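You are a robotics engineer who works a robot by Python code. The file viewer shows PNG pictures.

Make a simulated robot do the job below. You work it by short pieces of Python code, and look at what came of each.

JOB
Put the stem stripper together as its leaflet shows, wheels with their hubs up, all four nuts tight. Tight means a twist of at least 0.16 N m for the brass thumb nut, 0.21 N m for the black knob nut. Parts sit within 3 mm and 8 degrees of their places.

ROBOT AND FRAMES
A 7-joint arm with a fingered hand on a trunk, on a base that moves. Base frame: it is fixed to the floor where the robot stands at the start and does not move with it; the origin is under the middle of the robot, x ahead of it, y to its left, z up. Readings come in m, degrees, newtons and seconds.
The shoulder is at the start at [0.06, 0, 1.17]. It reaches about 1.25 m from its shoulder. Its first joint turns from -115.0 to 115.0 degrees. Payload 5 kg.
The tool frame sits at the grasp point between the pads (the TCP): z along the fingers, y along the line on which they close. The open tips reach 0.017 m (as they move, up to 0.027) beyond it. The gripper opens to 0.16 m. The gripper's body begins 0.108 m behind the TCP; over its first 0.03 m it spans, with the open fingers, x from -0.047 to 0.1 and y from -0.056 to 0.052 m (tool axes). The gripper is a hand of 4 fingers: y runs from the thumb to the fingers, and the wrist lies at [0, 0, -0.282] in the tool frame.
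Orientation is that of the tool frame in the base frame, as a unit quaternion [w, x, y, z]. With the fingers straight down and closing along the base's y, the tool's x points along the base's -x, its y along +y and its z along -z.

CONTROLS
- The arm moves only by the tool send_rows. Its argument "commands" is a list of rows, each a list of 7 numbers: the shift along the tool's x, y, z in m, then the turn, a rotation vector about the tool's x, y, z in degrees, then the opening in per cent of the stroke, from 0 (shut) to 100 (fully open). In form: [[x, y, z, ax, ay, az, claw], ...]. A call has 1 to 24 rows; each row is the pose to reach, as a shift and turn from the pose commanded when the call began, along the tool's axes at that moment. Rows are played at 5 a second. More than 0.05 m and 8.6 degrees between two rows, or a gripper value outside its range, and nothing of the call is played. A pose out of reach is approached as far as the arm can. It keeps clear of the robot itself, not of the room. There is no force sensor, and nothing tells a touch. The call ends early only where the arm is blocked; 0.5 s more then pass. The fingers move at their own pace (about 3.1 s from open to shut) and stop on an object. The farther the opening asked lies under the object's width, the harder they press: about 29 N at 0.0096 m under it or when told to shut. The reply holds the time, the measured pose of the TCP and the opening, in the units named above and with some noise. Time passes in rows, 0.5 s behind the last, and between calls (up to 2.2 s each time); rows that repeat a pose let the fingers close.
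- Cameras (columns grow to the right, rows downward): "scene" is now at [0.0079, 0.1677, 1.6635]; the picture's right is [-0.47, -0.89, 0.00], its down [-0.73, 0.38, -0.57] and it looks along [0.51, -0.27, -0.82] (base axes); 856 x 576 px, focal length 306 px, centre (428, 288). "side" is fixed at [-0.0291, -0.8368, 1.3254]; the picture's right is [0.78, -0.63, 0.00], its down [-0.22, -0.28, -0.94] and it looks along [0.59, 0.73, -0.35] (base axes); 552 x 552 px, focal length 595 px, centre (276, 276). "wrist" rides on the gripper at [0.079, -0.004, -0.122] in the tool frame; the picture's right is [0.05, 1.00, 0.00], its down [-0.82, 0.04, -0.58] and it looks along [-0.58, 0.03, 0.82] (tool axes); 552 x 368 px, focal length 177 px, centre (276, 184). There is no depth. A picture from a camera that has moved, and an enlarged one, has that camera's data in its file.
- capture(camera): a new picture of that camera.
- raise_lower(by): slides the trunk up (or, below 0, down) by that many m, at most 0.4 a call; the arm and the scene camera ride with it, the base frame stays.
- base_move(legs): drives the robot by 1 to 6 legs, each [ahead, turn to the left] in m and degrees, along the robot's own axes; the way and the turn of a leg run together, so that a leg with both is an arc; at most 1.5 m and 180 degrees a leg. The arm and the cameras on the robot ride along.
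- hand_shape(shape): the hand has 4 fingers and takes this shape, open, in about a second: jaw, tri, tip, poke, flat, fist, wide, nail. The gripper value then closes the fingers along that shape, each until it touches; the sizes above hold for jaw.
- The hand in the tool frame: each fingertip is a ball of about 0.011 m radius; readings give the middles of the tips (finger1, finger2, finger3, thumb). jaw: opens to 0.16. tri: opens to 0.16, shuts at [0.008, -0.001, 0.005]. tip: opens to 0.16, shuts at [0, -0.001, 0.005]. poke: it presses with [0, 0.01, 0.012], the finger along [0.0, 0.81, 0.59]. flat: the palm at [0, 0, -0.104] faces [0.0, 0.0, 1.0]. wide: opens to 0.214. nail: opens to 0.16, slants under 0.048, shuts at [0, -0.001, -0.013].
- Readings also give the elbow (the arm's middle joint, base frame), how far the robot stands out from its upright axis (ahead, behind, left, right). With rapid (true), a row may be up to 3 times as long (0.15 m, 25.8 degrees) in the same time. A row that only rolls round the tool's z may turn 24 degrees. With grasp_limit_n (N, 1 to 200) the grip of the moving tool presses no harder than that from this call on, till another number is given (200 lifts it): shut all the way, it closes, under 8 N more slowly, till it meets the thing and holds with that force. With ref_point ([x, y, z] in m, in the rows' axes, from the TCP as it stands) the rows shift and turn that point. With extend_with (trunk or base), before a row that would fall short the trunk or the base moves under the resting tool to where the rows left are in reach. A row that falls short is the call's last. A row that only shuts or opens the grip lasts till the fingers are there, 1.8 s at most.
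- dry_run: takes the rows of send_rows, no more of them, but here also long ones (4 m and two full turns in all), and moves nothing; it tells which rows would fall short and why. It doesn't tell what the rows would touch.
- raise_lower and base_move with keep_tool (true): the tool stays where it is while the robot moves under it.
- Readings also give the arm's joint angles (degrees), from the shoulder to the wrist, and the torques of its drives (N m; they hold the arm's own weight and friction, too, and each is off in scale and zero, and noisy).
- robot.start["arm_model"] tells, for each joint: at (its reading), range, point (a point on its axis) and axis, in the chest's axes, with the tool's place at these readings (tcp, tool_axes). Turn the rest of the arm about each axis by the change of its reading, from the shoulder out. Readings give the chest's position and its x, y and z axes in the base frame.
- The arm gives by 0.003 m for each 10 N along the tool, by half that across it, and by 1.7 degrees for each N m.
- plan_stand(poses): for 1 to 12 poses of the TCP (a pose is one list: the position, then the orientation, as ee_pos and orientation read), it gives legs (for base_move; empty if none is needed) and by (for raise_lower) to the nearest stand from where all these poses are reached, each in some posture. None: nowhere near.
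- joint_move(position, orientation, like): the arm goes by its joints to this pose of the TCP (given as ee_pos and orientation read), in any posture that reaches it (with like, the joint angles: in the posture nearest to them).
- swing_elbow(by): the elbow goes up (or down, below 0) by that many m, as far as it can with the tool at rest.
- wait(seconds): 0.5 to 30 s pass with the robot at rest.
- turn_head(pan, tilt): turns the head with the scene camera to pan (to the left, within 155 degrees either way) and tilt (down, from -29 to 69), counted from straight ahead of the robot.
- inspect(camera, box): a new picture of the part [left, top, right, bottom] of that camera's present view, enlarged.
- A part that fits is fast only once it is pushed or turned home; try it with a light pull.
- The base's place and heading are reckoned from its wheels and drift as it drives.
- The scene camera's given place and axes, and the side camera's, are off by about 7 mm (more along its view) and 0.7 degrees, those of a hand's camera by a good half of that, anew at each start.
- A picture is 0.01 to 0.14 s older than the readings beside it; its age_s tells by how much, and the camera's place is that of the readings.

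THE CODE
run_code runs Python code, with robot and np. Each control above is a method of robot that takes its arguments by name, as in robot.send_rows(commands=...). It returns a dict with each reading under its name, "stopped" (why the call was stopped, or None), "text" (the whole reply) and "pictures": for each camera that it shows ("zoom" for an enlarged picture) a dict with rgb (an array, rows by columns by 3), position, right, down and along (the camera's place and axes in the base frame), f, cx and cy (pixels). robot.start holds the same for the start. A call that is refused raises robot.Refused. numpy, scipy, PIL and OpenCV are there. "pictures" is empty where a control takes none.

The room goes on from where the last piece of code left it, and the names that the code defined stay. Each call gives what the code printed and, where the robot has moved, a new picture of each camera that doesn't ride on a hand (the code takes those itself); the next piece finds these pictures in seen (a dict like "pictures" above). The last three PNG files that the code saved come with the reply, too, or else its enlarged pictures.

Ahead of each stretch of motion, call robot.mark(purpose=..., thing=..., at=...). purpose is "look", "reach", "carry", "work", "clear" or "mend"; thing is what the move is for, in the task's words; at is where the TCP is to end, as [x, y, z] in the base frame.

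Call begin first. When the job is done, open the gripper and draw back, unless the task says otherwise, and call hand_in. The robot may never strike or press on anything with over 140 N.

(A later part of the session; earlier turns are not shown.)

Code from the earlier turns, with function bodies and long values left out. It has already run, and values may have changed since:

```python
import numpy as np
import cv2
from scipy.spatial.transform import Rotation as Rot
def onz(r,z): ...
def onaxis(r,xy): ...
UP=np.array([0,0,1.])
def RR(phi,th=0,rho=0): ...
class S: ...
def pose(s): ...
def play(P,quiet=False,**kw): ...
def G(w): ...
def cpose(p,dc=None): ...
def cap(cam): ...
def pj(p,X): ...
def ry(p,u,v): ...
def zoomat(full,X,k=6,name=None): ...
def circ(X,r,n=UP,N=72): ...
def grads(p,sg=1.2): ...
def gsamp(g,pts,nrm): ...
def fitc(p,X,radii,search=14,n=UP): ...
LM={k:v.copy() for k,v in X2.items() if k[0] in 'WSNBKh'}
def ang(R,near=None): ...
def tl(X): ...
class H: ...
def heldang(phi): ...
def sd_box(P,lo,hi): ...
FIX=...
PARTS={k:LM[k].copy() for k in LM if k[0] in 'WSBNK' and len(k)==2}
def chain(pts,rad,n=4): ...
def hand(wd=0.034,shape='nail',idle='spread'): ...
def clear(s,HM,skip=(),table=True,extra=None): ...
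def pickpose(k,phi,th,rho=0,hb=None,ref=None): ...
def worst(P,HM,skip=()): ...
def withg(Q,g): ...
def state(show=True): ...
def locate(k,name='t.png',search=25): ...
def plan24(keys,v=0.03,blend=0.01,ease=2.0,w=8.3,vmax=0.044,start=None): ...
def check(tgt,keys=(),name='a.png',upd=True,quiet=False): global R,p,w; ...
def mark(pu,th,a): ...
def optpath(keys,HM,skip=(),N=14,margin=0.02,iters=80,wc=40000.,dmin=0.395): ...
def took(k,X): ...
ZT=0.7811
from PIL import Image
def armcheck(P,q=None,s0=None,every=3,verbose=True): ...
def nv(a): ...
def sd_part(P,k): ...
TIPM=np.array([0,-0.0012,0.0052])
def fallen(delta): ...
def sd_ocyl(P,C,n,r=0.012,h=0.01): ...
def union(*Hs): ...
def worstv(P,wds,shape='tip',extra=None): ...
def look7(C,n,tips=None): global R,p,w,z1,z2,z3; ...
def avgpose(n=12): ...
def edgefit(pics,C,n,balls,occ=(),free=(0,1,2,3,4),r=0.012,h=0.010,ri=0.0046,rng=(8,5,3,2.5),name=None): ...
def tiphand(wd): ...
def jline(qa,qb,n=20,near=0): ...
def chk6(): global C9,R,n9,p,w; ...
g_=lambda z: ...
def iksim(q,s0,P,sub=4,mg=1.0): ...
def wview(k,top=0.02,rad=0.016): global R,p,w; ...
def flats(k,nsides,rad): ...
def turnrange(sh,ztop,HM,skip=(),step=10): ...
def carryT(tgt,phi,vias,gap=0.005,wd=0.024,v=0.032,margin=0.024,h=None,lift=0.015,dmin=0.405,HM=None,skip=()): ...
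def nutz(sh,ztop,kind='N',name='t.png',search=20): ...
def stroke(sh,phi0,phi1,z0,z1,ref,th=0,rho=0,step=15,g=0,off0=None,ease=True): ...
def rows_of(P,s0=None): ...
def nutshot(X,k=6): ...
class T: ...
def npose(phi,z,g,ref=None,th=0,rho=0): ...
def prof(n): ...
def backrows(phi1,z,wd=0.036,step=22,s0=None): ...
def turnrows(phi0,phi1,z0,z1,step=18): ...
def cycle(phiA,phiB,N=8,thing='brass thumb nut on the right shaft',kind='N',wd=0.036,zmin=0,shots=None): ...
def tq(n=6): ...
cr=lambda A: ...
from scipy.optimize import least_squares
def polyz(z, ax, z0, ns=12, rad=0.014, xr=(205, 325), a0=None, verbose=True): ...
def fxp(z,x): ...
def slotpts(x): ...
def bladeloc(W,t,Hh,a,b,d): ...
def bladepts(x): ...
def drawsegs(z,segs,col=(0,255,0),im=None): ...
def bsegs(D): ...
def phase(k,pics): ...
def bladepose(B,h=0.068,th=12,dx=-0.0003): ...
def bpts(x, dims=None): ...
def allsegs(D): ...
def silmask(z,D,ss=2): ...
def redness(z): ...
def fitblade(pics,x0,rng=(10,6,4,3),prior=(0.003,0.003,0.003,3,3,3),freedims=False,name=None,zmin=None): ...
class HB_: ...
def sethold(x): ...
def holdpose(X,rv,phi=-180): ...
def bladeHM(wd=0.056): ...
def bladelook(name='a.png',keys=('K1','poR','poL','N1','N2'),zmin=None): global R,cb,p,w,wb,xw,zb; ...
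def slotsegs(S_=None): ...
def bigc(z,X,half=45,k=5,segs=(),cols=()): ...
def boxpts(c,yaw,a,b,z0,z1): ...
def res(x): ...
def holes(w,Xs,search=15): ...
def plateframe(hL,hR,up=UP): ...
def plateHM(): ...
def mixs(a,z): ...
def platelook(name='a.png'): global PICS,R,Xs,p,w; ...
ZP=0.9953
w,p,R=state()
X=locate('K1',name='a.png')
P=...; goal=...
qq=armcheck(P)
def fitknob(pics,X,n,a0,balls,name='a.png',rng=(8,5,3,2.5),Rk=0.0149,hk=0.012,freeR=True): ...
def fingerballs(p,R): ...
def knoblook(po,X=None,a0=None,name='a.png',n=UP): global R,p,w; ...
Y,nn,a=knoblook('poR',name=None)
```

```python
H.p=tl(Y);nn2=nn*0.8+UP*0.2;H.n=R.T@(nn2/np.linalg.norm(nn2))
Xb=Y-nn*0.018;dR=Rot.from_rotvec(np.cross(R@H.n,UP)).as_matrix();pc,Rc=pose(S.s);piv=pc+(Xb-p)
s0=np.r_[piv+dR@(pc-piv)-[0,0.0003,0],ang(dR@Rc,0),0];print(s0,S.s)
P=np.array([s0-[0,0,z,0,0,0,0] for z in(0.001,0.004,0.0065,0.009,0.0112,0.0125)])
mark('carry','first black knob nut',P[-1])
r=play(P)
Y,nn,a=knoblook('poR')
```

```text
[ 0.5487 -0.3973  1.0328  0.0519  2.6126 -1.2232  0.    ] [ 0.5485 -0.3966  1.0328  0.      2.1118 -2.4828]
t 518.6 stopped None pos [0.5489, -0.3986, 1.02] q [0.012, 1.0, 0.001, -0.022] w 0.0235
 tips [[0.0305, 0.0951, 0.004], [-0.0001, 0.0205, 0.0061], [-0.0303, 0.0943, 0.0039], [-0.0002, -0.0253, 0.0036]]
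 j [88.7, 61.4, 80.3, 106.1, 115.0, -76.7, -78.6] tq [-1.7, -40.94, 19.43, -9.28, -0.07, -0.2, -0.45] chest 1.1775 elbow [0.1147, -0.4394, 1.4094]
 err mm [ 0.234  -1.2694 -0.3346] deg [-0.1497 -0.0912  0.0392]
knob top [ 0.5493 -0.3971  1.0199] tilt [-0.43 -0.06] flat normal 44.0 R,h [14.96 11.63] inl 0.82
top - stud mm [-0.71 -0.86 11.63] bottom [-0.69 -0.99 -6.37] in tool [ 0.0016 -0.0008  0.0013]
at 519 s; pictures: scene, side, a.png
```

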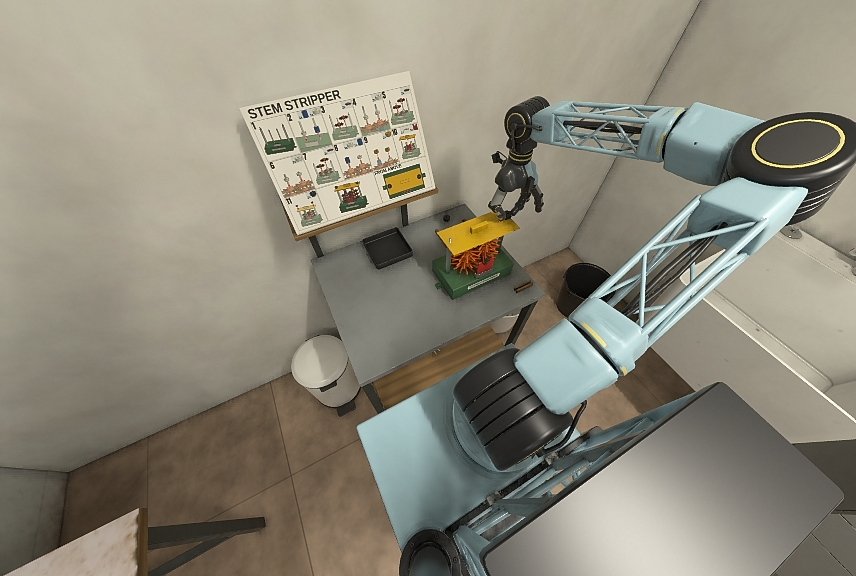

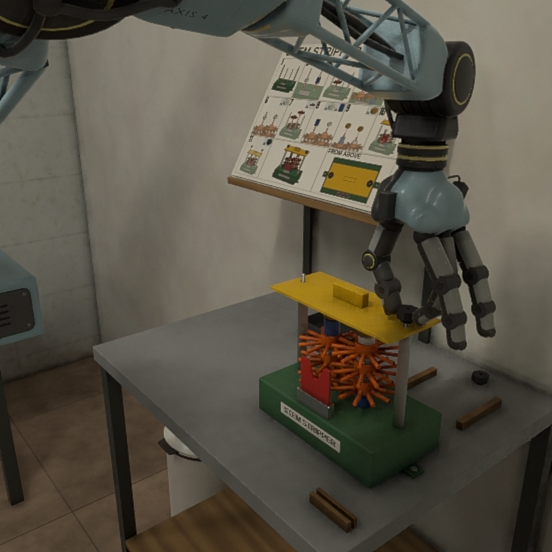

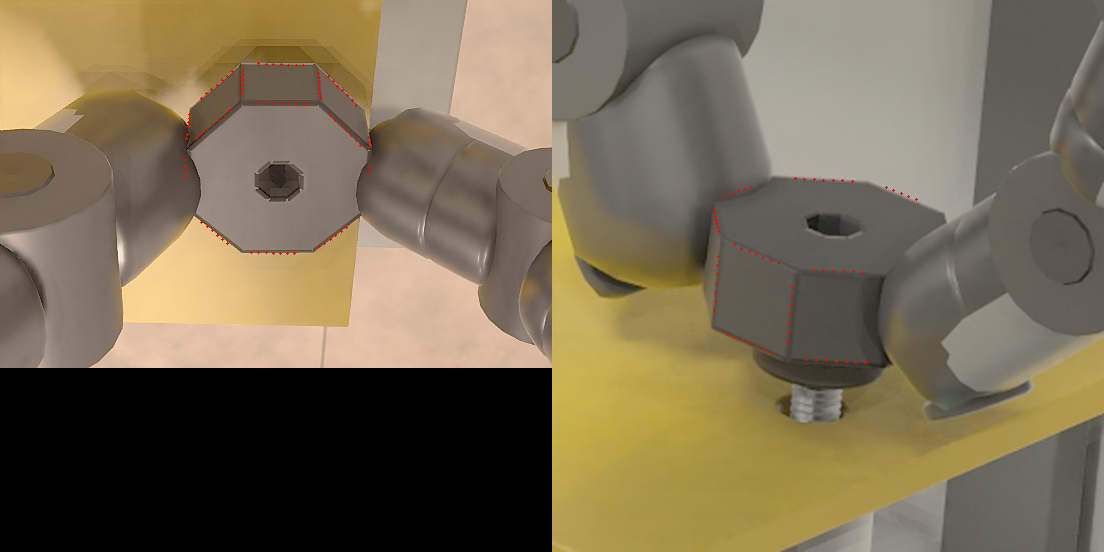

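```python
def knobz(po,zg,name='b.png'):
    z=zoomat(cap('side'),np.r_[LM[po][:2],zg-0.004],k=12);X=np.r_[LM[po][:2],zg];f=fitc(z,X,[0.0032],20);Y=onaxis(ry(z,*f['uv']),LM[po])
    im=(255*(z['rgb']/255.)**0.5).astype('uint8')
    for q in pj(z,np.vstack([circ(Y,0.015,N=24),circ(Y,0.0032,N=12)])): cv2.circle(im,(int(q[0]),int(q[1])),1,(255,0,0),-1)
    Image.fromarray(im).save(name);print(po,'knob top - stud tip %.2f mm'%((Y[2]-LM[po][2])*1000),'lateral %.2f'%(np.linalg.norm(Y[:2]-LM[po][:2])*1000),'q %.2f'%f['q']);return Y[2]
za=knobz('poR',1.0195,'a.png')
s0=np.r_[S.s,0];s0[:2]+=[0.0002,0.0002]
P=np.array([s0-[0,0,z,0,0,0,0] for z in(0.0012,0.002)])
r=play(P)
zb_=knobz('poR',za-0.001)
```

```text
poR knob top - stud tip 11.20 mm lateral 0.36 q 0.71
t 519.3 stopped None pos [0.5481, -0.3973, 1.0186] q [0.012, 1.0, 0.001, -0.022] w 0.023
 tips [[0.0305, 0.0951, 0.004], [0.0004, 0.0198, 0.0066], [-0.0303, 0.0943, 0.0039], [-0.0002, -0.0253, 0.0036]]
 j [88.6, 61.5, 80.2, 106.2, 114.8, -76.5, -78.5] tq [-1.77, -41.24, 18.9, -9.62, -0.37, -0.36, -0.35] chest 1.1775 elbow [0.1135, -0.4408, 1.4051]
 err mm [-0.766  -0.1694  0.2654] deg [-0.1497 -0.0912  0.0392]
poR knob top - stud tip 9.04 mm lateral 0.04 q 0.71
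at 519 s; pictures: scene, side, a.png, b.png
```

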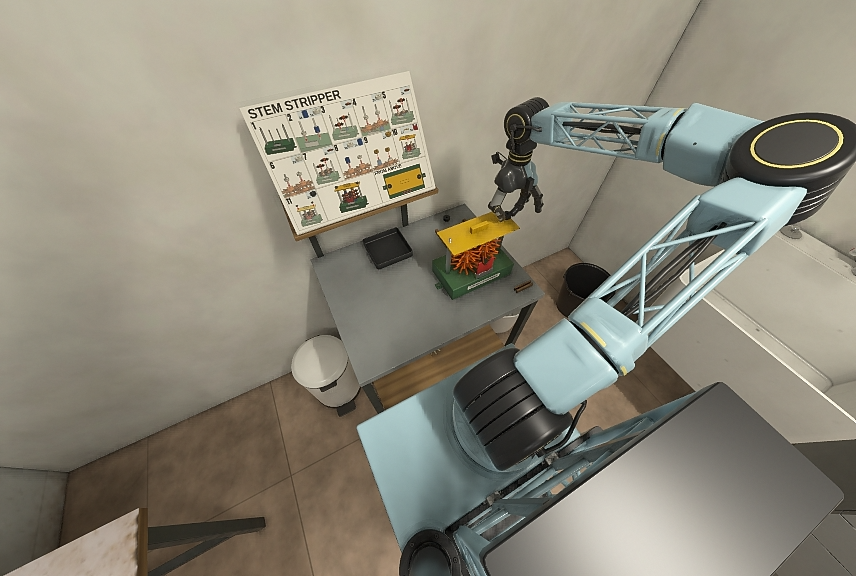

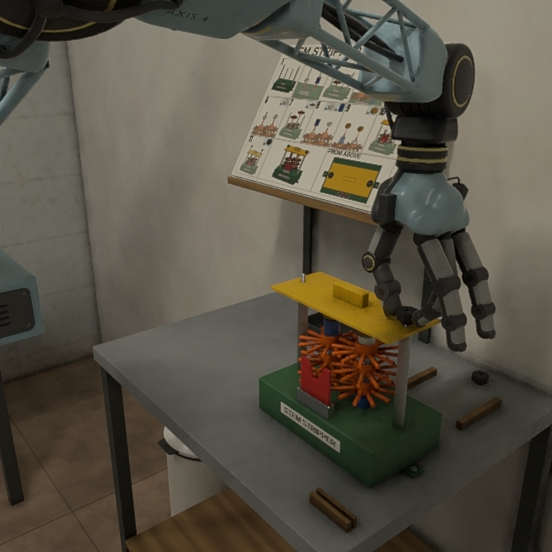

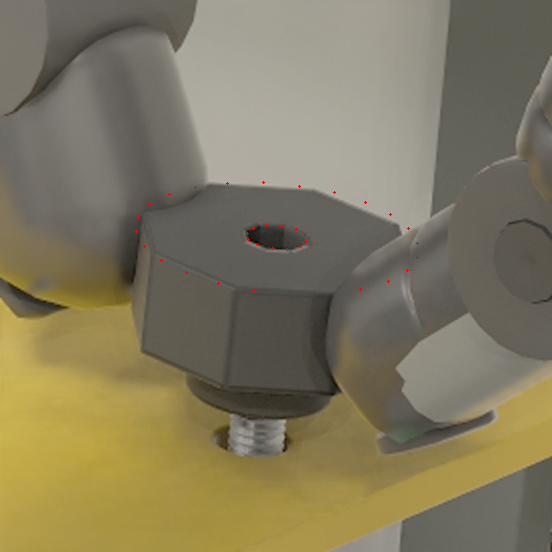

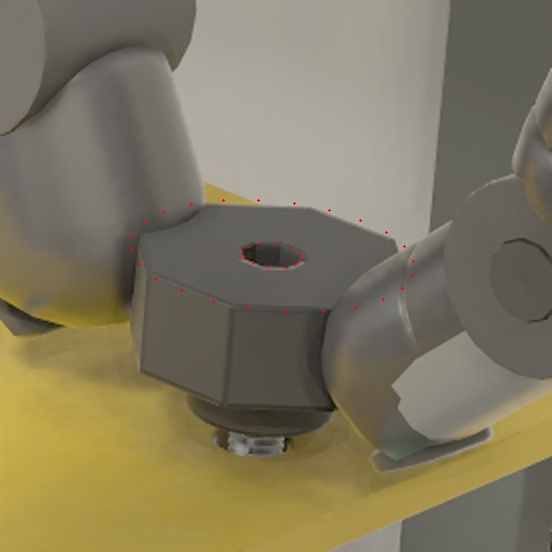

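```python
T.ax=LM['poR'][:2].copy();T.z=zb_;T.lead=0.001
ref=RR(*S.s[3:6]).T@(np.r_[T.ax,T.z]-S.s[:3]);print(ref)
n=int(np.ceil(142/18+1));Q=np.array([npose(-142*a,T.z-0.0004*a,0,ref,S.s[4],S.s[5]) for a in prof(n)])
worst(Q,tiphand(0.023),skip=('poR',));armcheck(Q)
mark('work','black knob nut on the right post',Q[-1])
r=play(Q,rapid=True);print(r["joints allow a turn about the tool's z of"])
z1=knobz('poR',T.z-0.0004)
Image.fromarray(g_(zoomat(cap('wrist'),np.r_[T.ax,z1],k=5))).save('a.png')
```

```text
[ 0.0012 -0.0009  0.001 ]
rows 9 worst [('plate2', 6, 'thumb', 8.0), ('handle', 16, 'f1', 8.0), ('N2', 39, 'thumb', 0.0), ('shR', 45, 'thumb', 0.0)]
 arm: [('poR', 253, 0), ('handle', 254, 0), ('leaf', 260, 0), ('plate2', 266, 0)] end q [ 83.  43.  59. 107. 138. -55.  46.] elbow [ 0.14 -0.35  1.53] limit margin [ 24.  61.  68.  40.  26.  39. 102.] min|j6| 55 max step 16
t 521.6 stopped None pos [0.5504, -0.3952, 1.0174] q [0.017, -0.326, 0.945, 0.018] w 0.023
 tips [[0.0305, 0.0951, 0.004], [0.0007, 0.0213, 0.0065], [-0.0303, 0.0943, 0.0039], [-0.0002, -0.0253, 0.0036]]
 j [82.7, 43.6, 59.4, 106.4, 138.4, -56.3, 46.7] tq [-1.17, -39.38, 13.45, -12.58, -0.11, -0.09, -0.43] chest 1.175 elbow [0.1456, -0.3511, 1.5204]
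 err mm [ 0.075  -0.3303 -0.5346] deg [0.0122 0.1342 0.0414]
[140.0, -240.0]
poR knob top - stud tip 8.73 mm lateral 0.00 q 0.64
at 522 s; pictures: scene, side, b.png, a.png
```

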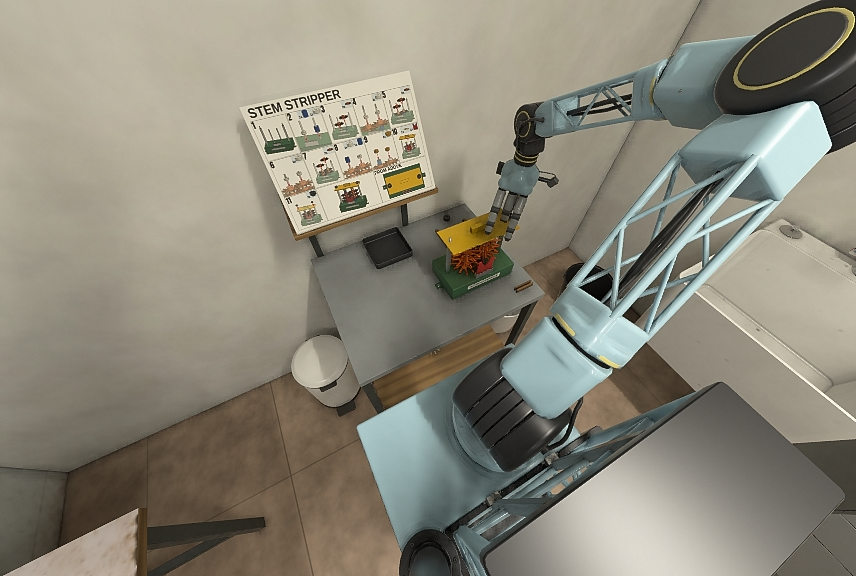

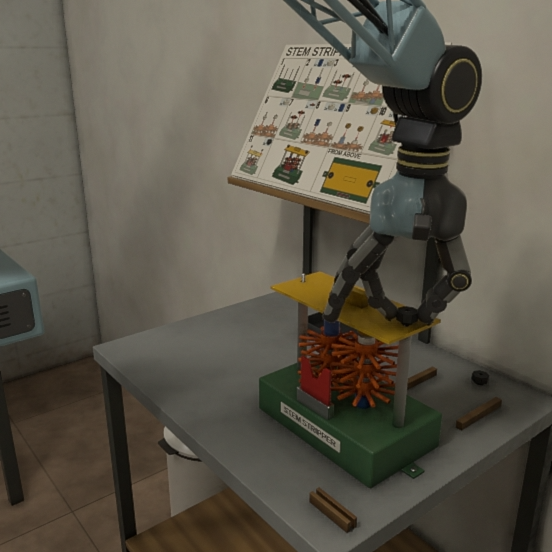

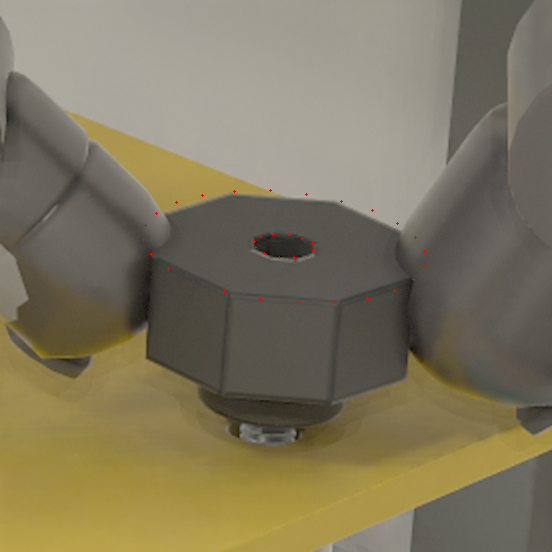

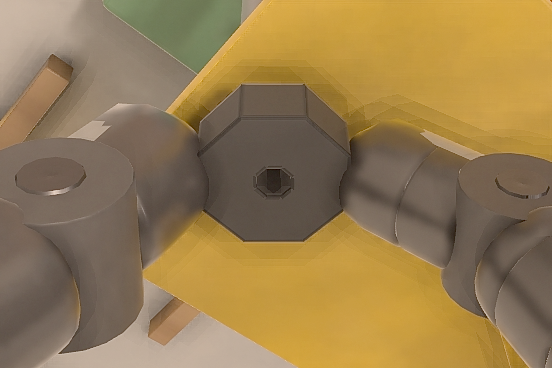

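```python
T.rho=-2.0
def npose(phi,z,g,ref=None,th=0,rho=None):
    rho=T.rho if rho is None else rho
    return np.r_[np.r_[T.ax,z]-RR(phi,th,rho)@(T.ref if ref is None else ref),phi,th,rho,g]
def backrows(phi1,z,wd=0.036,step=22,s0=None):
    s0=S.s if s0 is None else s0;phi0=s0[3];n=int(np.ceil(abs(phi1-phi0)/step+1));u=prof(n)
    ref0=RR(*s0[3:6]).T@(np.r_[T.ax,z]-s0[:3])
    return np.array([np.r_[s0[:6],G(wd)]]+[npose(phi0+(phi1-phi0)*a,z,G(wd),ref0+(T.ref-ref0)*a,s0[4]*(1-a),s0[5]*(1-a)+T.rho*a) for a in u])
def kref(): T.ref=np.array([0,-0.0009,max(0.0012,0.0158+0.0052-(T.z-0.0006-ZP))])
T.z=z1-0.00003;kref();B=backrows(83,T.z,0.038);worst(B,hand(0.038,'tip'),skip=('poR',));armcheck(B)
sh_=[]
for i in range(5):
    kref();cycle(83,-142,thing='black knob nut on the right post',wd=0.038,shots=sh_);zm=knobz('poR',T.z);print('expected %.2f'%((T.z-LM['poR'][2])*1000))
    if abs(zm-T.z)>0.0004: break
    T.z=(T.z+zm)/2
Image.fromarray(np.vstack([np.hstack(sh_[:2]),np.hstack(sh_[-2:])])).save('a.png')
```

```text
rows 13 worst [('plate2', 5, 'thumb', 12.0), ('handle', 22, 'thumb', 7.3), ('N2', 34, 'thumb', 7.3), ('shR', 39, 'thumb', 7.3)]
 arm: [('poR', 250, 12), ('handle', 252, 11), ('plate2', 261, 12), ('leaf', 262, 6)] end q [  92.   72.   90.  108.  107.  -82. -158.] elbow [ 0.09 -0.47  1.34] limit margin [20. 62. 57. 39. 26. 33. 14.] min|j6| 56 max step 20
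grip 0.0238 [[0.0298, 0.1103, -0.0034], [0.0007, 0.0213, 0.0065], [-0.0296, 0.1106, -0.0041], [-0.0002, -0.0253, 0.0036]] j [92.1, 71.4, 89.5, 108.0, 106.9, -82.0, -157.9]
end  0.0229 [[0.0302, 0.0973, 0.0041], [0.0007, 0.0213, 0.0065], [-0.0303, 0.1031, 0.0023], [-0.0002, -0.0253, 0.0036]] j [81.3, 43.9, 59.1, 105.6, 136.9, -58.6, 48.7] tq [0.48, -1.06, -0.45]
poR knob top - stud tip 8.13 mm lateral 0.07 q 0.61
expected 8.08
grip 0.0231 [[0.03, 0.1119, -0.0043], [0.0007, 0.0213, 0.0065], [-0.0295, 0.1121, -0.0054], [-0.0002, -0.0253, 0.0036]] j [92.2, 71.5, 89.4, 108.2, 106.8, -81.8, -158.0]
end  0.023 [[0.0304, 0.0957, 0.0037], [0.0007, 0.0213, 0.0065], [-0.0301, 0.0975, 0.0037], [-0.0002, -0.0253, 0.0036]] j [81.8, 44.5, 59.9, 105.7, 136.0, -58.9, 49.3] tq [0.37, -0.93, -0.34]
poR knob top - stud tip 7.46 mm lateral 0.05 q 0.64
expected 7.48
grip 0.023 [[0.0302, 0.1128, -0.0053], [0.0007, 0.0213, 0.0065], [-0.03, 0.1144, -0.0068], [-0.0002, -0.0253, 0.0036]] j [92.1, 72.0, 90.0, 108.1, 106.5, -82.5, -157.8]
end  0.0226 [[0.0309, 0.0943, 0.0042], [-0.0001, 0.02, 0.0073], [-0.0303, 0.0938, 0.0042], [-0.0007, -0.0262, 0.0037]] j [81.9, 45.0, 60.4, 105.5, 135.6, -59.7, 49.4] tq [0.14, -0.26, -0.43]
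poR knob top - stud tip 6.87 mm lateral 0.03 q 0.62
expected 6.85
grip 0.0245 [[0.03, 0.1202, -0.011], [0.0, 0.0216, 0.0057], [-0.0292, 0.1194, -0.0113], [0.0004, -0.0246, 0.0043]] j [92.2, 72.0, 89.8, 108.3, 106.2, -82.1, -157.5]
end  0.0231 [[0.0303, 0.1019, 0.0031], [0.0, 0.0216, 0.0057], [-0.0298, 0.0948, 0.0046], [0.0004, -0.0246, 0.0043]] j [82.2, 45.5, 61.0, 105.4, 135.0, -59.9, 49.9] tq [0.37, -0.86, -0.54]
poR knob top - stud tip 6.26 mm lateral 0.05 q 0.69
expected 6.24
grip 0.0253 [[0.0299, 0.1094, -0.0038], [-0.0004, 0.0202, 0.0063], [-0.0304, 0.1121, -0.0048], [0.0004, -0.0246, 0.0043]] j [92.2, 72.5, 90.3, 108.3, 105.9, -82.8, -157.4]
end  0.0256 [[0.0294, 0.095, 0.004], [-0.0004, 0.0202, 0.0063], [-0.03, 0.0944, 0.0053], [0.0004, -0.0246, 0.0043]] j [82.5, 45.7, 61.5, 105.6, 134.4, -60.0, 50.1] tq [0.02, -0.28, -0.48]
poR knob top - stud tip 5.64 mm lateral 0.09 q 0.64
expected 5.62
at 564 s; pictures: scene, side, b.png, a.png
```

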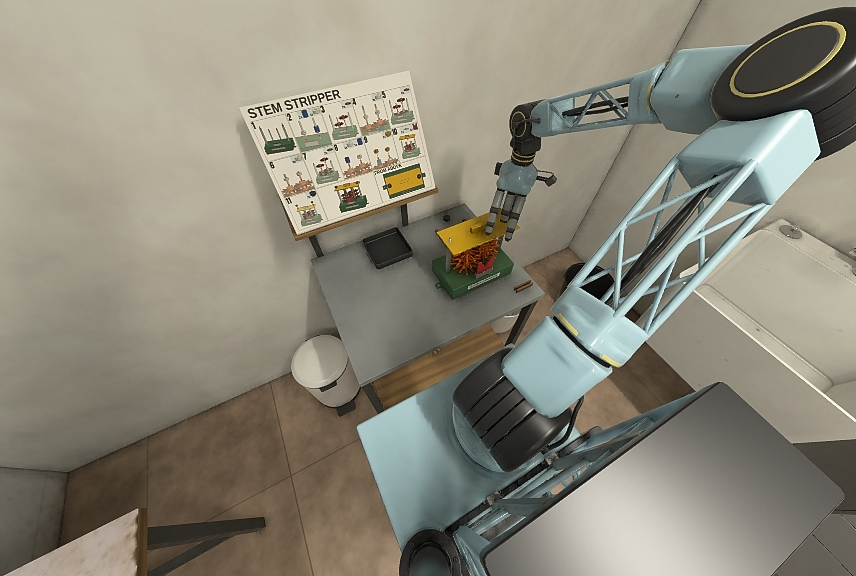

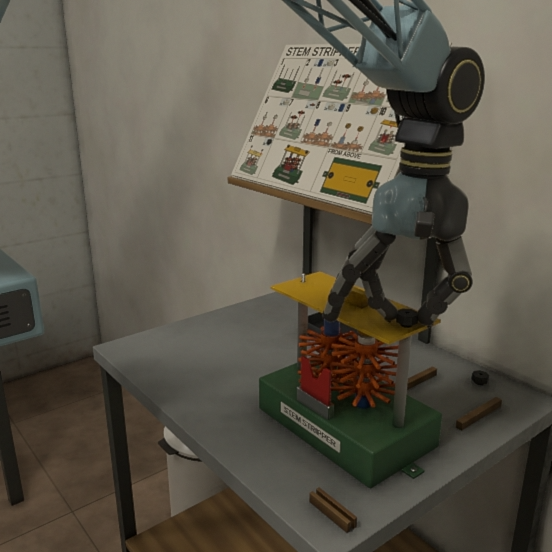

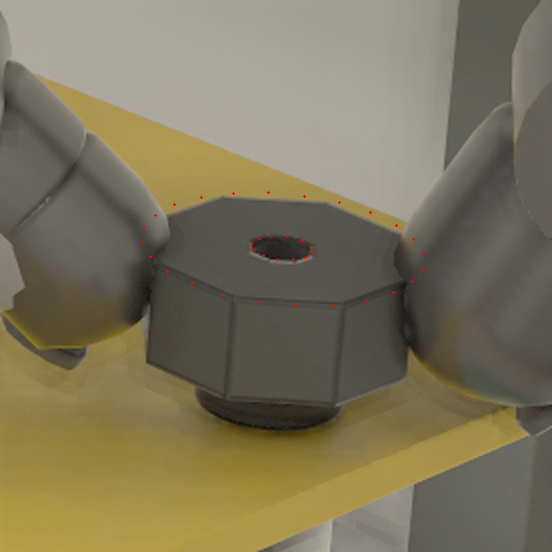

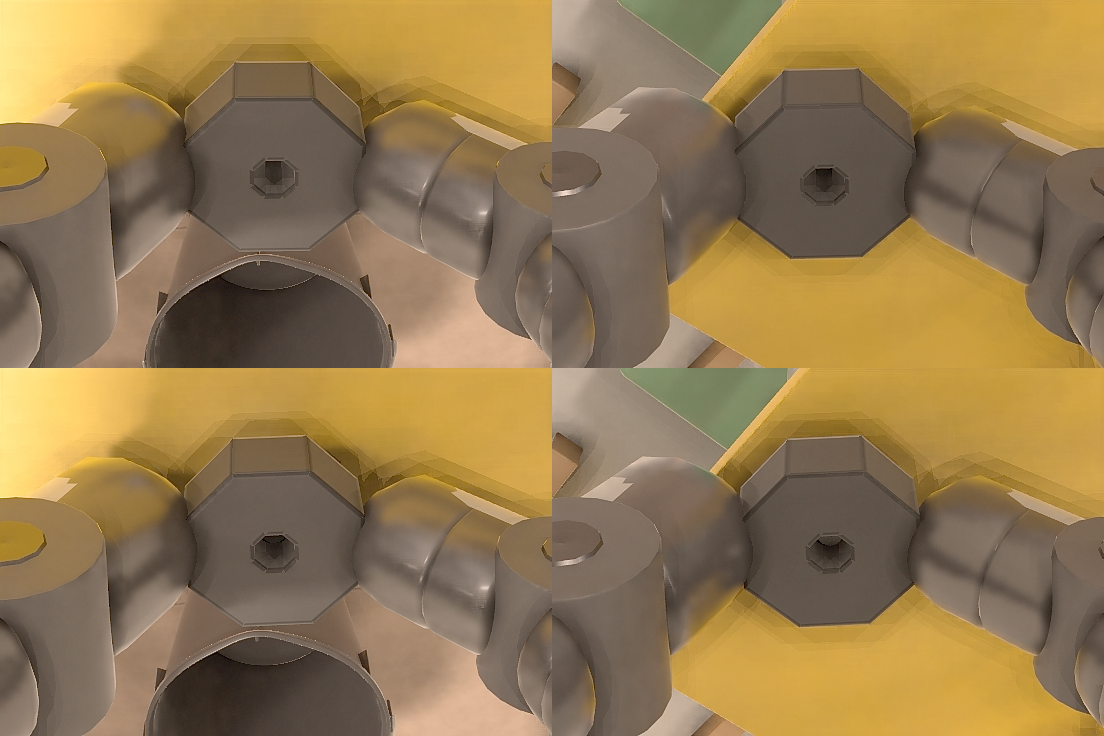

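```python
kref();sh_=[]
cycle(83,-143,N=16,thing='black knob nut on the right post',wd=0.038,shots=sh_);zm=knobz('poR',T.z);print('expected %.2f'%((T.z-LM['poR'][2])*1000))
w,p,R=state();Image.fromarray(np.hstack(sh_)).save('a.png')
```

```text
grip 0.0243 [[0.0303, 0.1127, -0.0052], [-0.0004, 0.0202, 0.0063], [-0.0307, 0.1104, -0.0044], [-0.0004, -0.0241, 0.0047]] j [92.1, 72.7, 90.3, 108.2, 105.8, -83.1, -157.5]
end  0.0244 [[0.0304, 0.097, 0.0038], [-0.0004, 0.0202, 0.0063], [-0.0302, 0.0956, 0.004], [-0.0004, -0.0241, 0.0047]] j [82.5, 45.6, 61.4, 105.6, 134.6, -59.9, 51.2] tq [0.49, -1.11, -0.3]
poR knob top - stud tip 5.05 mm lateral 0.04 q 0.64
expected 5.00
cmd [   0.5495   -0.3956    1.0163 -143.        0.       -2.    ] read-cmd mm [-0.2 -2.4 -0.6] deg [-0.04 -0.14 -0.44]
at 572 s; pictures: scene, side, b.png, a.png
```

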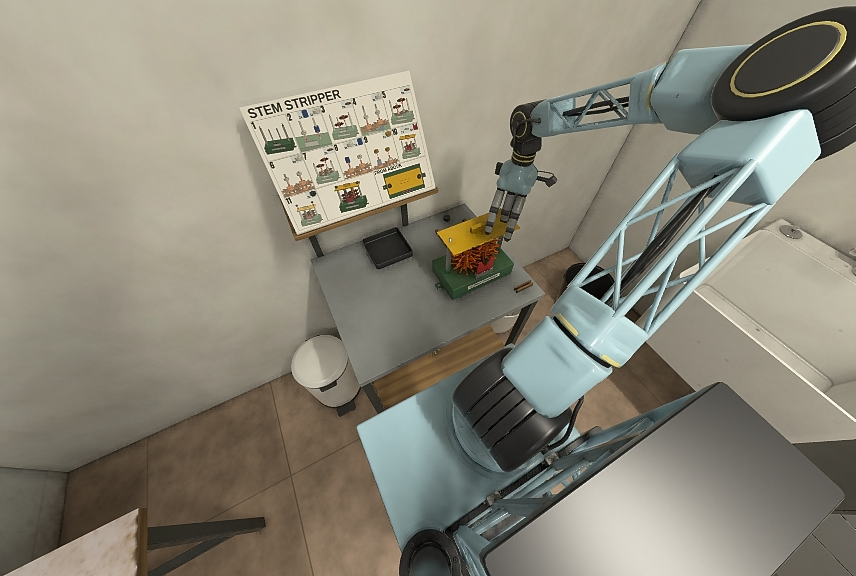

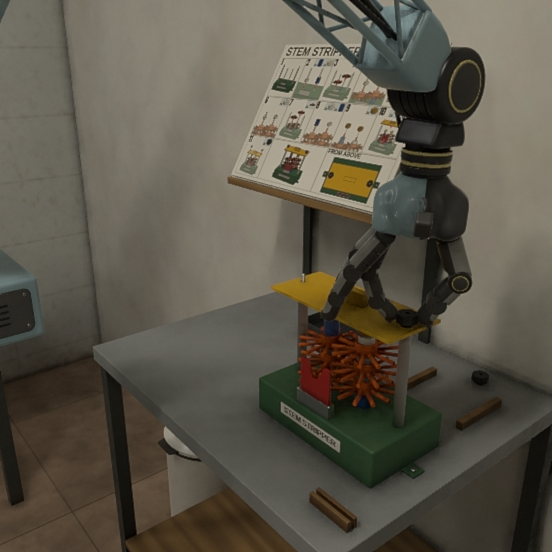

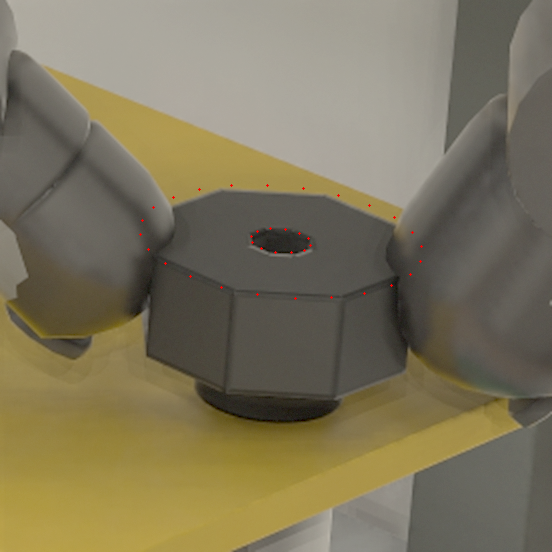

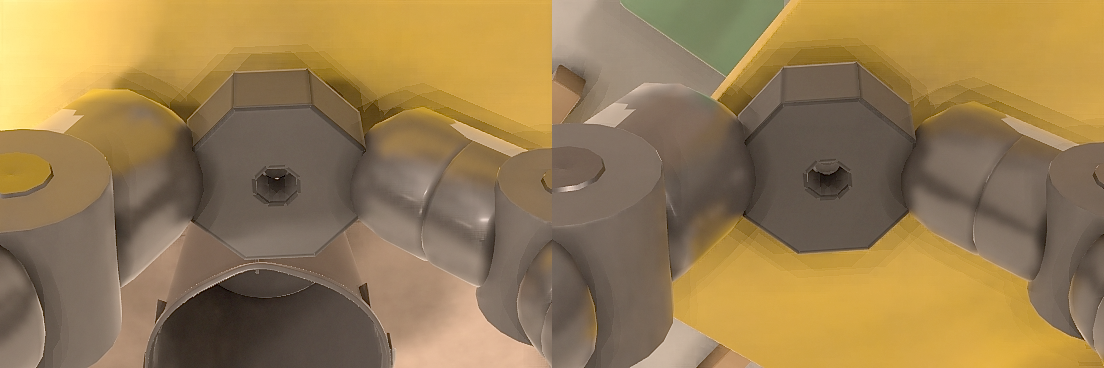

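```python
T.z=LM['poR'][2]+0.0050;T.ref=np.array([0,-0.0009,0.0027])
P=backrows(-51,T.z,wd=0.038,step=20);P=np.vstack([P,np.r_[P[-1,:6],0]]);Q=turnrows(-51,-83,T.z,T.z,step=8)
mark('work','black knob nut on the right post',Q[-1])
r=play(P,rapid=True,grasp_limit_n=18);a=zoomat(cap('wrist'),np.r_[T.ax,T.z],k=6)
r=play(Q);b=zoomat(cap('wrist'),np.r_[T.ax,T.z],k=6)
Image.fromarray(np.hstack([g_(a),g_(b)])).save('a.png')
def kang(z,a0):
    pp,RR_=pose(S.s);return fitknob([z],np.r_[T.ax,T.z],UP,a0,fingerballs(pp,RR_),None)[2]
for a0 in(-83,-75,-68): kang(b,a0)
```

```text
t 575.8 stopped None pos [0.5499, -0.3972, 1.0144] q [0.014, 0.902, -0.432, -0.009] w 0.0245
 tips [[0.0303, 0.1078, -0.0027], [-0.0002, 0.0215, 0.0053], [-0.0298, 0.1093, -0.0035], [-0.0004, -0.0241, 0.0047]]
 j [88.0, 57.5, 76.3, 106.5, 118.4, -71.6, -29.4] tq [-0.72, -41.4, 18.19, -10.56, -0.34, -0.77, -0.33] chest 1.1757 elbow [0.1144, -0.423, 1.4366]
 err mm [ 0.5416 -0.4423 -1.5897] deg [ 0.2523  0.0649 -0.187 ]
t 577.3 stopped None pos [0.5501, -0.3968, 1.0146] q [0.013, 0.751, -0.661, -0.013] w 0.0245
 tips [[0.0301, 0.0963, 0.0038], [-0.0004, 0.0213, 0.0062], [-0.03, 0.0982, 0.0034], [-0.0004, -0.0241, 0.0047]]
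 j [86.3, 53.3, 71.5, 105.9, 123.5, -68.0, -1.2] tq [0.27, -42.05, 17.22, -12.5, -0.49, -0.91, -0.05] chest 1.1757 elbow [0.1269, -0.4034, 1.4627]
 err mm [ 0.915  -0.4509 -1.3897] deg [0.1203 0.1171 0.2918]
knob top [ 0.5497 -0.3965  1.0139] tilt [-0.91 -3.15] flat normal 15.3 R,h [14.89 12.04] inl 0.95
knob top [ 0.5501 -0.3965  1.0134] tilt [ 0.38 -0.07] flat normal 16.9 R,h [15.02 11.63] inl 0.99
knob top [ 0.5501 -0.3965  1.0134] tilt [ 0.36 -0.04] flat normal 17.0 R,h [15.02 11.64] inl 0.99
at 577 s; pictures: scene, side, a.png
```

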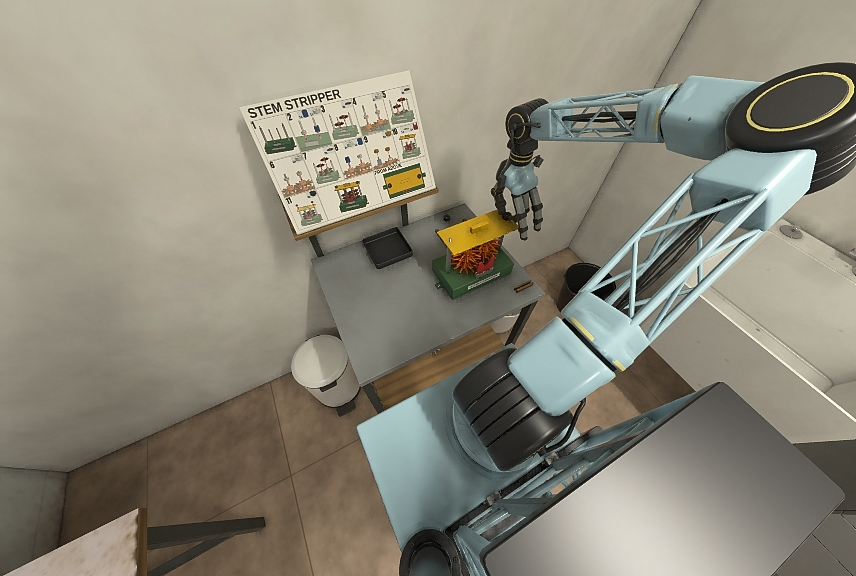

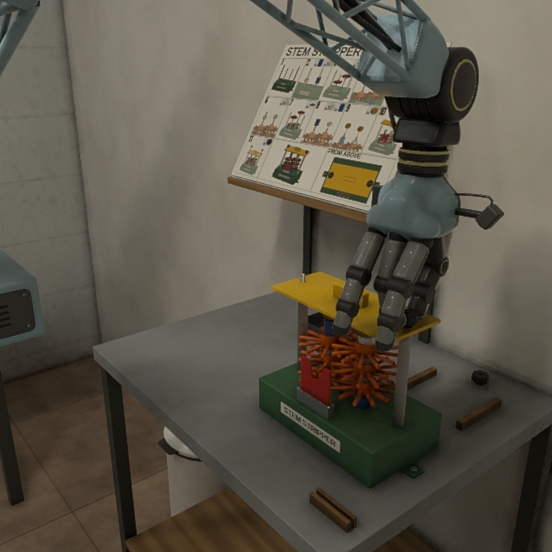

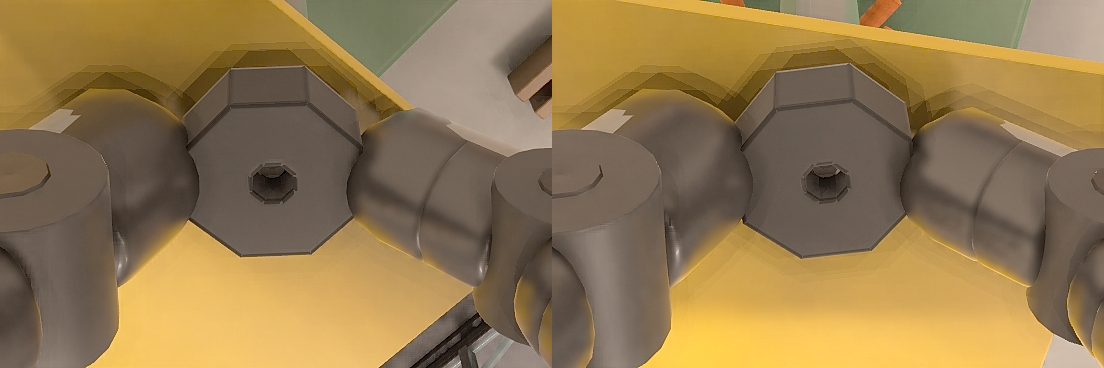

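```python
Q=np.array([npose(f,T.z,0) for f in(-86.5,-90)])
mark('work','black knob nut on the right post',Q[-1])
r=play(Q);b=zoomat(cap('wrist'),np.r_[T.ax,T.z],k=6);kang(b,-75);Image.fromarray(g_(b)).save('a.png')
```

```text
t 578.1 stopped None pos [0.5503, -0.3967, 1.0145] q [0.012, 0.711, -0.703, -0.012] w 0.0247
 tips [[0.0301, 0.0963, 0.0038], [-0.0004, 0.0213, 0.0062], [-0.03, 0.0982, 0.0034], [-0.0004, -0.0241, 0.0047]]
 j [86.1, 53.0, 71.0, 105.7, 124.3, -67.6, 4.9] tq [-0.83, -41.76, 17.12, -12.6, -0.15, -0.51, -0.07] chest 1.1756 elbow [0.128, -0.4033, 1.4658]
 err mm [ 1.121  -0.449  -1.4897] deg [ 0.0113 -0.0552  0.6481]
knob top [ 0.5498 -0.3968  1.0134] tilt [-0.36  0.  ] flat normal 11.6 R,h [15.04 11.66] inl 0.98
at 578 s; pictures: scene, side, a.png
```

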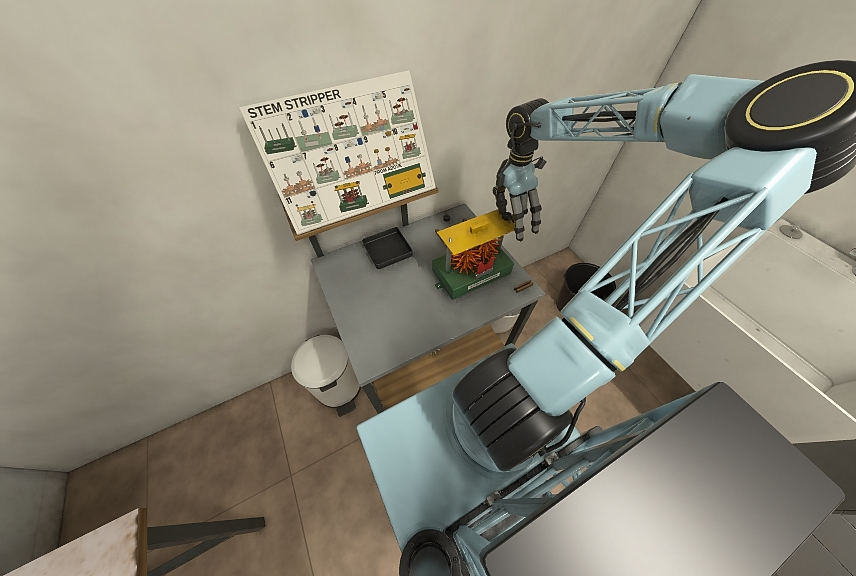

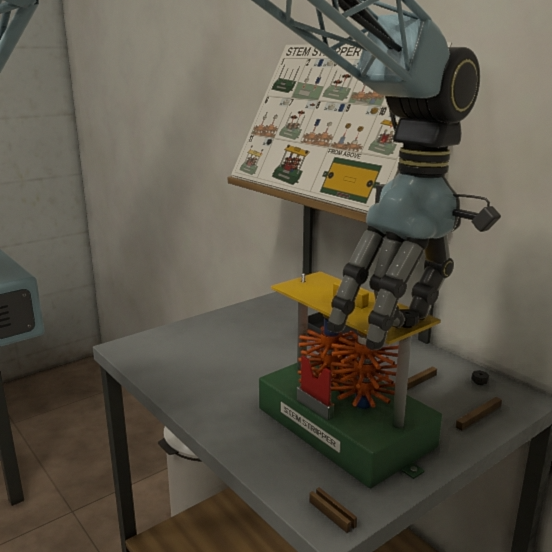

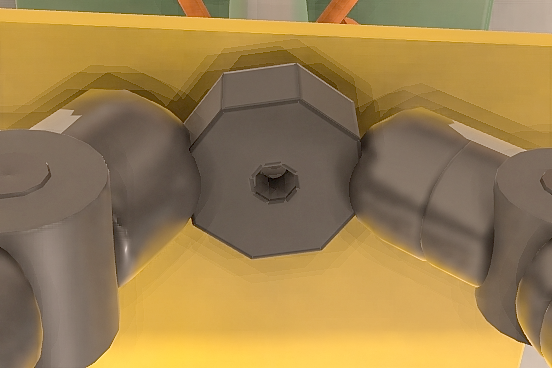

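```python
PARTS['K1']=np.r_[LM['poR'][:2],1.0133]
sd=cap('side');sc=cap('scene')
zr=zoomat(sd,[0.76,-0.35,0.79],k=5);cr_=zoomat(sc,[0.78,-0.33,0.79],k=11)
Image.fromarray(g_(zr)).save('a.png');Image.fromarray(g_(cr_)).save('b.png')
```

```text
at 578 s; pictures: a.png, b.png
```

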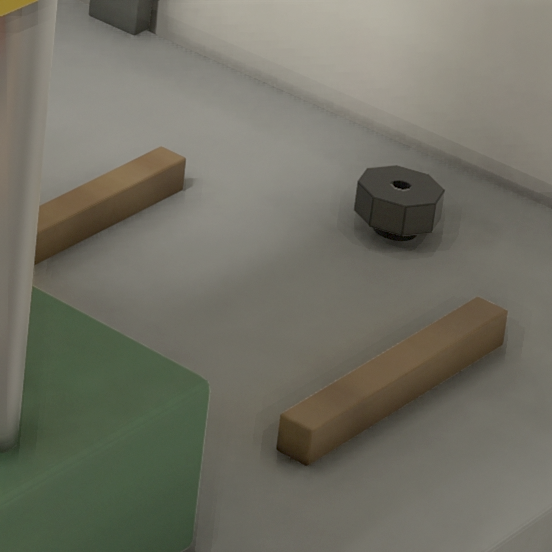

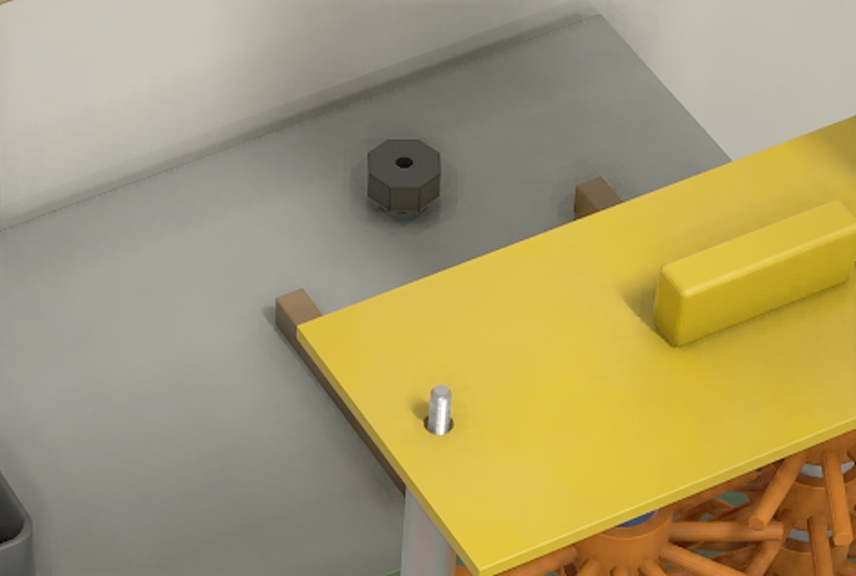

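```python
for z,uv in((zr,(162,146)),(zr,(186,158)),(zr,(478,296)),(zr,(507,310)),(zr,(280,415)),(zr,(309,428)),(cr_,(274,297)),(cr_,(303,288))): print(onz(ry(z,*uv),0.7951))
FIX['plate']=lambda P:np.minimum(sd_box(P,[0.685,-0.2805,ZT],[0.795,-0.2675,0.7951]),sd_box(P,[0.685,-0.421,ZT],[0.795,-0.408,0.7951]))
def idlehand(wd,tip):
    A,lab=hand(wd,'tip');m=(lab!='f1')&(lab!='f3');x=[]
    u=(0.124-tip)/0.03
    for xx in(0.03,-0.03): x+=chain([(xx,0.038,-0.11),(xx,0.073-0.007*u,-0.069+0.007*u),(xx,0.102-0.019*u,-0.037+0.012*u),(xx,tip,-0.0145+0.0235*u-0.005*u*u)],[0.013,0.013,0.0115,0.012])
    return np.vstack([A[m],x]),np.r_[lab[m],['f1']*len(x)]
for phi in(-164,-170,-176):
  for th in(0,3,5):
    s=pickpose('K2',phi,th,-2.5,0.0146,TIPM);print(phi,th,[[(round(float(c[0])*1000),c[1],str(c[2])) for c in clear(s,idlehand(0.04 if tip>0.12 else 0.024,tip),skip=('K2',),table=False)[:2]] for tip in(0.124,0.108,0.095)])
```

```text
[ 0.7957 -0.2747  0.7951]
[ 0.7953 -0.2857  0.7951]
[ 0.7946 -0.4045  0.7951]
[ 0.7943 -0.4153  0.7951]
[ 0.6845 -0.404   0.7951]
[ 0.6856 -0.4138  0.7951]
[ 0.7963 -0.274   0.7951]
[ 0.7954 -0.2858  0.7951]
-164 0 [[(8, 'wall', 'palm'), (27, 'plate', 'f1')], [(8, 'plate', 'f1'), (8, 'wall', 'palm')], [(-5, 'plate', 'f1'), (8, 'wall', 'palm')]]
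-164 3 [[(15, 'wall', 'palm'), (25, 'plate', 'f1')], [(6, 'plate', 'f1'), (15, 'wall', 'palm')], [(-7, 'plate', 'f1'), (15, 'wall', 'palm')]]
-164 5 [[(20, 'wall', 'palm'), (24, 'plate', 'f1')], [(6, 'plate', 'f1'), (20, 'wall', 'palm')], [(-8, 'plate', 'f1'), (20, 'wall', 'palm')]]
-170 0 [[(8, 'wall', 'palm'), (31, 'plate', 'f1')], [(8, 'wall', 'palm'), (12, 'plate', 'f1')], [(-2, 'plate', 'f1'), (8, 'wall', 'palm')]]
-170 3 [[(15, 'wall', 'palm'), (29, 'plate', 'f1')], [(11, 'plate', 'f1'), (15, 'wall', 'palm')], [(-3, 'plate', 'f1'), (15, 'wall', 'palm')]]
-170 5 [[(20, 'wall', 'palm'), (28, 'plate', 'f1')], [(10, 'plate', 'f1'), (20, 'wall', 'palm')], [(-4, 'plate', 'f1'), (20, 'wall', 'palm')]]
-176 0 [[(9, 'wall', 'palm'), (25, 'spR', 'f1')], [(9, 'wall', 'palm'), (16, 'plate', 'f1')], [(1, 'plate', 'f1'), (9, 'wall', 'palm')]]
-176 3 [[(16, 'wall', 'palm'), (26, 'spR', 'f1')], [(15, 'plate', 'f1'), (16, 'wall', 'palm')], [(0, 'plate', 'f1'), (16, 'wall', 'palm')]]
-176 5 [[(21, 'wall', 'palm'), (27, 'spR', 'f1')], [(14, 'plate', 'f1'), (21, 'wall', 'palm')], [(0, 'plate', 'f1'), (21, 'wall', 'palm')]]
at 578 s; pictures: none, as the robot has not moved
```

```python
FIX['plate']=lambda P:np.minimum(sd_box(P,[0.685,-0.286,ZT],[0.796,-0.274,0.7951]),sd_box(P,[0.685,-0.416,ZT],[0.795,-0.404,0.7951]))
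S.ep=np.zeros(3);S.eR=np.eye(3);H.kind=None
goalK=pickpose('K2',-169,4,-2.5,0.0144,TIPM);pre=goalK+[-0.002,0,0.028,0,0,0]
print([[(round(float(c[0])*1000),c[1],str(c[2])) for c in clear(goalK,idlehand(0.04 if tip>0.12 else 0.024,tip),skip=('K2',),table=False)[:2]] for tip in(0.124,0.108,0.095)])
HM=hand(0.040,'tip');s0=S.s.copy();gA=G(0.040)
Q=optpath([s0+[0,0,0.028,0,0,0],[0.63,-0.40,1.06,-110,1,-2],[0.74,-0.385,0.99,-140,3,-2.5],pre+[-0.006,0,0.025,0,0,0]],HM,margin=0.028,N=12,iters=150,dmin=0.405)
P=plan24(withg(np.vstack([Q,pre]),gA),v=0.032,blend=0.01,ease=2.2,start=np.r_[s0,gA]);P=np.vstack([np.r_[s0,gA],P]);worst(P,HM);worst(P[3:],HM);qq=armcheck(P);print(P.round(3))
print(robot.dry_run(commands=rows_of(P))['text'])
```

```text
[[(18, 'wall', 'palm'), (28, 'plate', 'f2')], [(16, 'plate', 'f1'), (18, 'wall', 'palm')], [(1, 'plate', 'f1'), (18, 'wall', 'palm')]]
rows 17 worst [('plate2', 3, 'thumb', 0.0), ('K1', 4, 'thumb', 0.0), ('K2', 16, 'thumb', 16.0), ('poR', 16, 'thumb', 0.0), ('wall', 20, 'palm', 16.0)]
rows 14 worst [('K2', 16, 'thumb', 13.0), ('wall', 20, 'palm', 13.0), ('plate2', 27, 'f1', 5.3), ('K1', 28, 'f2', 0.3), ('handle', 30, 'f1', 4.0)]
 arm: [('wall', 70, 16), ('shelf', 96, 16), ('leaf', 98, 16), ('spR', 152, 16)] end q [ 49.  71.  47.  69. 132. -57.  78.] elbow [ 0.4  -0.34  1.31] limit margin [25. 69. 74. 41. 28. 38. 94.] min|j6| 57 max step 7
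[[   0.549   -0.396    1.016  -90.       0.      -2.      25.   ]
 [   0.549   -0.396    1.023  -90.       0.      -2.      25.   ]
 [   0.551   -0.396    1.044  -90.568   -0.002   -2.143   25.   ]
 [   0.577   -0.391    1.057  -98.102   -0.028   -3.913   25.   ]
 [   0.606   -0.387    1.055 -106.008   -0.047   -5.266   25.   ]
 [   0.636   -0.383    1.047 -113.839   -0.046   -6.376   25.   ]
 [   0.664   -0.379    1.036 -121.264   -0.01    -7.226   25.   ]
 [   0.691   -0.375    1.022 -128.403    0.087   -7.828   25.   ]
 [   0.717   -0.371    1.005 -135.28     0.271   -8.145   25.   ]
 [   0.739   -0.367    0.984 -141.687    0.642   -7.923   25.   ]
 [   0.759   -0.363    0.96  -147.546    1.19    -7.194   25.   ]
 [   0.776   -0.36     0.935 -153.045    1.831   -6.192   25.   ]
 [   0.792   -0.356    0.909 -158.345    2.516   -5.054   25.   ]
 [   0.808   -0.353    0.882 -163.523    3.228   -3.837   25.   ]
 [   0.822   -0.349    0.856 -168.475    3.926   -2.629   25.   ]
 [   0.828   -0.349    0.836 -169.       4.      -2.5     25.   ]
 [   0.83    -0.349    0.829 -169.       4.      -2.5     25.   ]]
every row is in reach
fingertips at the last pose, as now bent (base frame): [[0.782, -0.261, 0.827], [0.826, -0.329, 0.823], [0.84, -0.247, 0.831], [0.835, -0.373, 0.823]]
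at 578 s; pictures: scene, side
```

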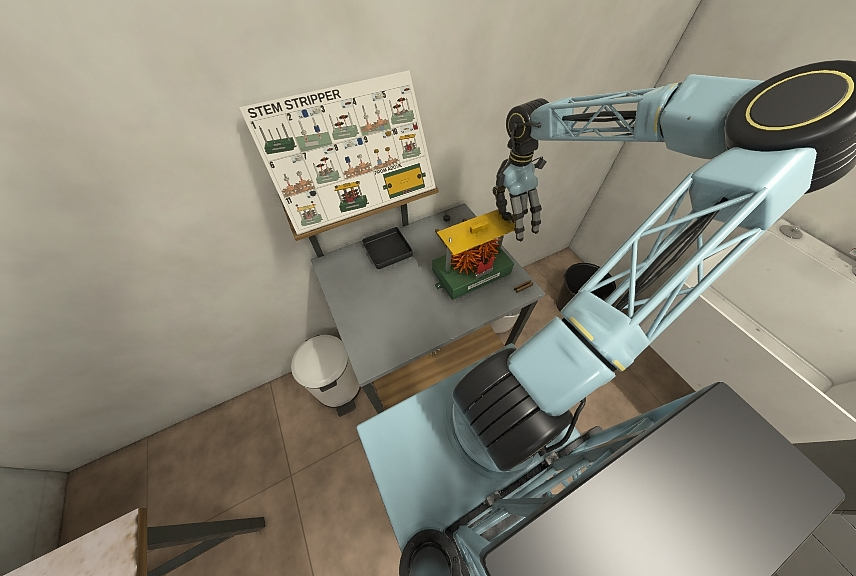

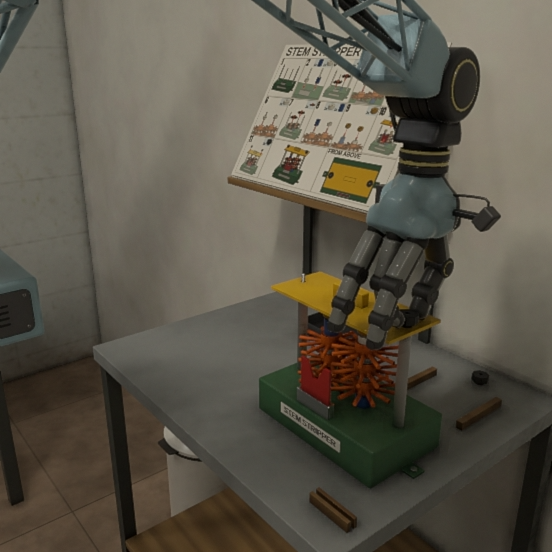

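```python
mark('reach','second black knob nut',goalK)
r=play(P,grasp_limit_n=10)
w,p,R=state();X=locate('K2',name='a.png')
Image.fromarray(g_(zoomat(w,PARTS['K2'],k=2))).save('c.png')
knobz('poR',1.0133)
```

```text
t 582.8 stopped None pos [0.8293, -0.3495, 0.8262] q [0.032, -0.095, 0.995, 0.026] w 0.0417
 tips [[0.0289, 0.1231, -0.0142], [0.0003, 0.0306, 0.006], [-0.0299, 0.1251, -0.0146], [0.0004, -0.0331, 0.0042]]
 j [49.0, 70.5, 45.7, 69.1, 132.9, -56.8, 78.3] tq [-1.85, -55.96, 14.77, -11.56, 0.24, -0.08, -0.34] chest 1.1756 elbow [0.3989, -0.3431, 1.314]
 err mm [-0.5502 -0.5539 -2.5346] deg [ 0.1059  0.0899 -0.1738]
cmd [   0.8299   -0.3489    0.8287 -169.        4.       -2.5   ] read-cmd mm [ 0.  -1.4  1.3] deg [ 0.11 -0.04 -0.18]
K2 [ 0.8319 -0.3497  0.7993] moved mm [-0.5  0.1  0. ] q 0.90 scale [1.0411]
poR knob top - stud tip 5.00 mm lateral 0.01 q 0.79
at 583 s; pictures: scene, side, a.png, c.png, b.png
```

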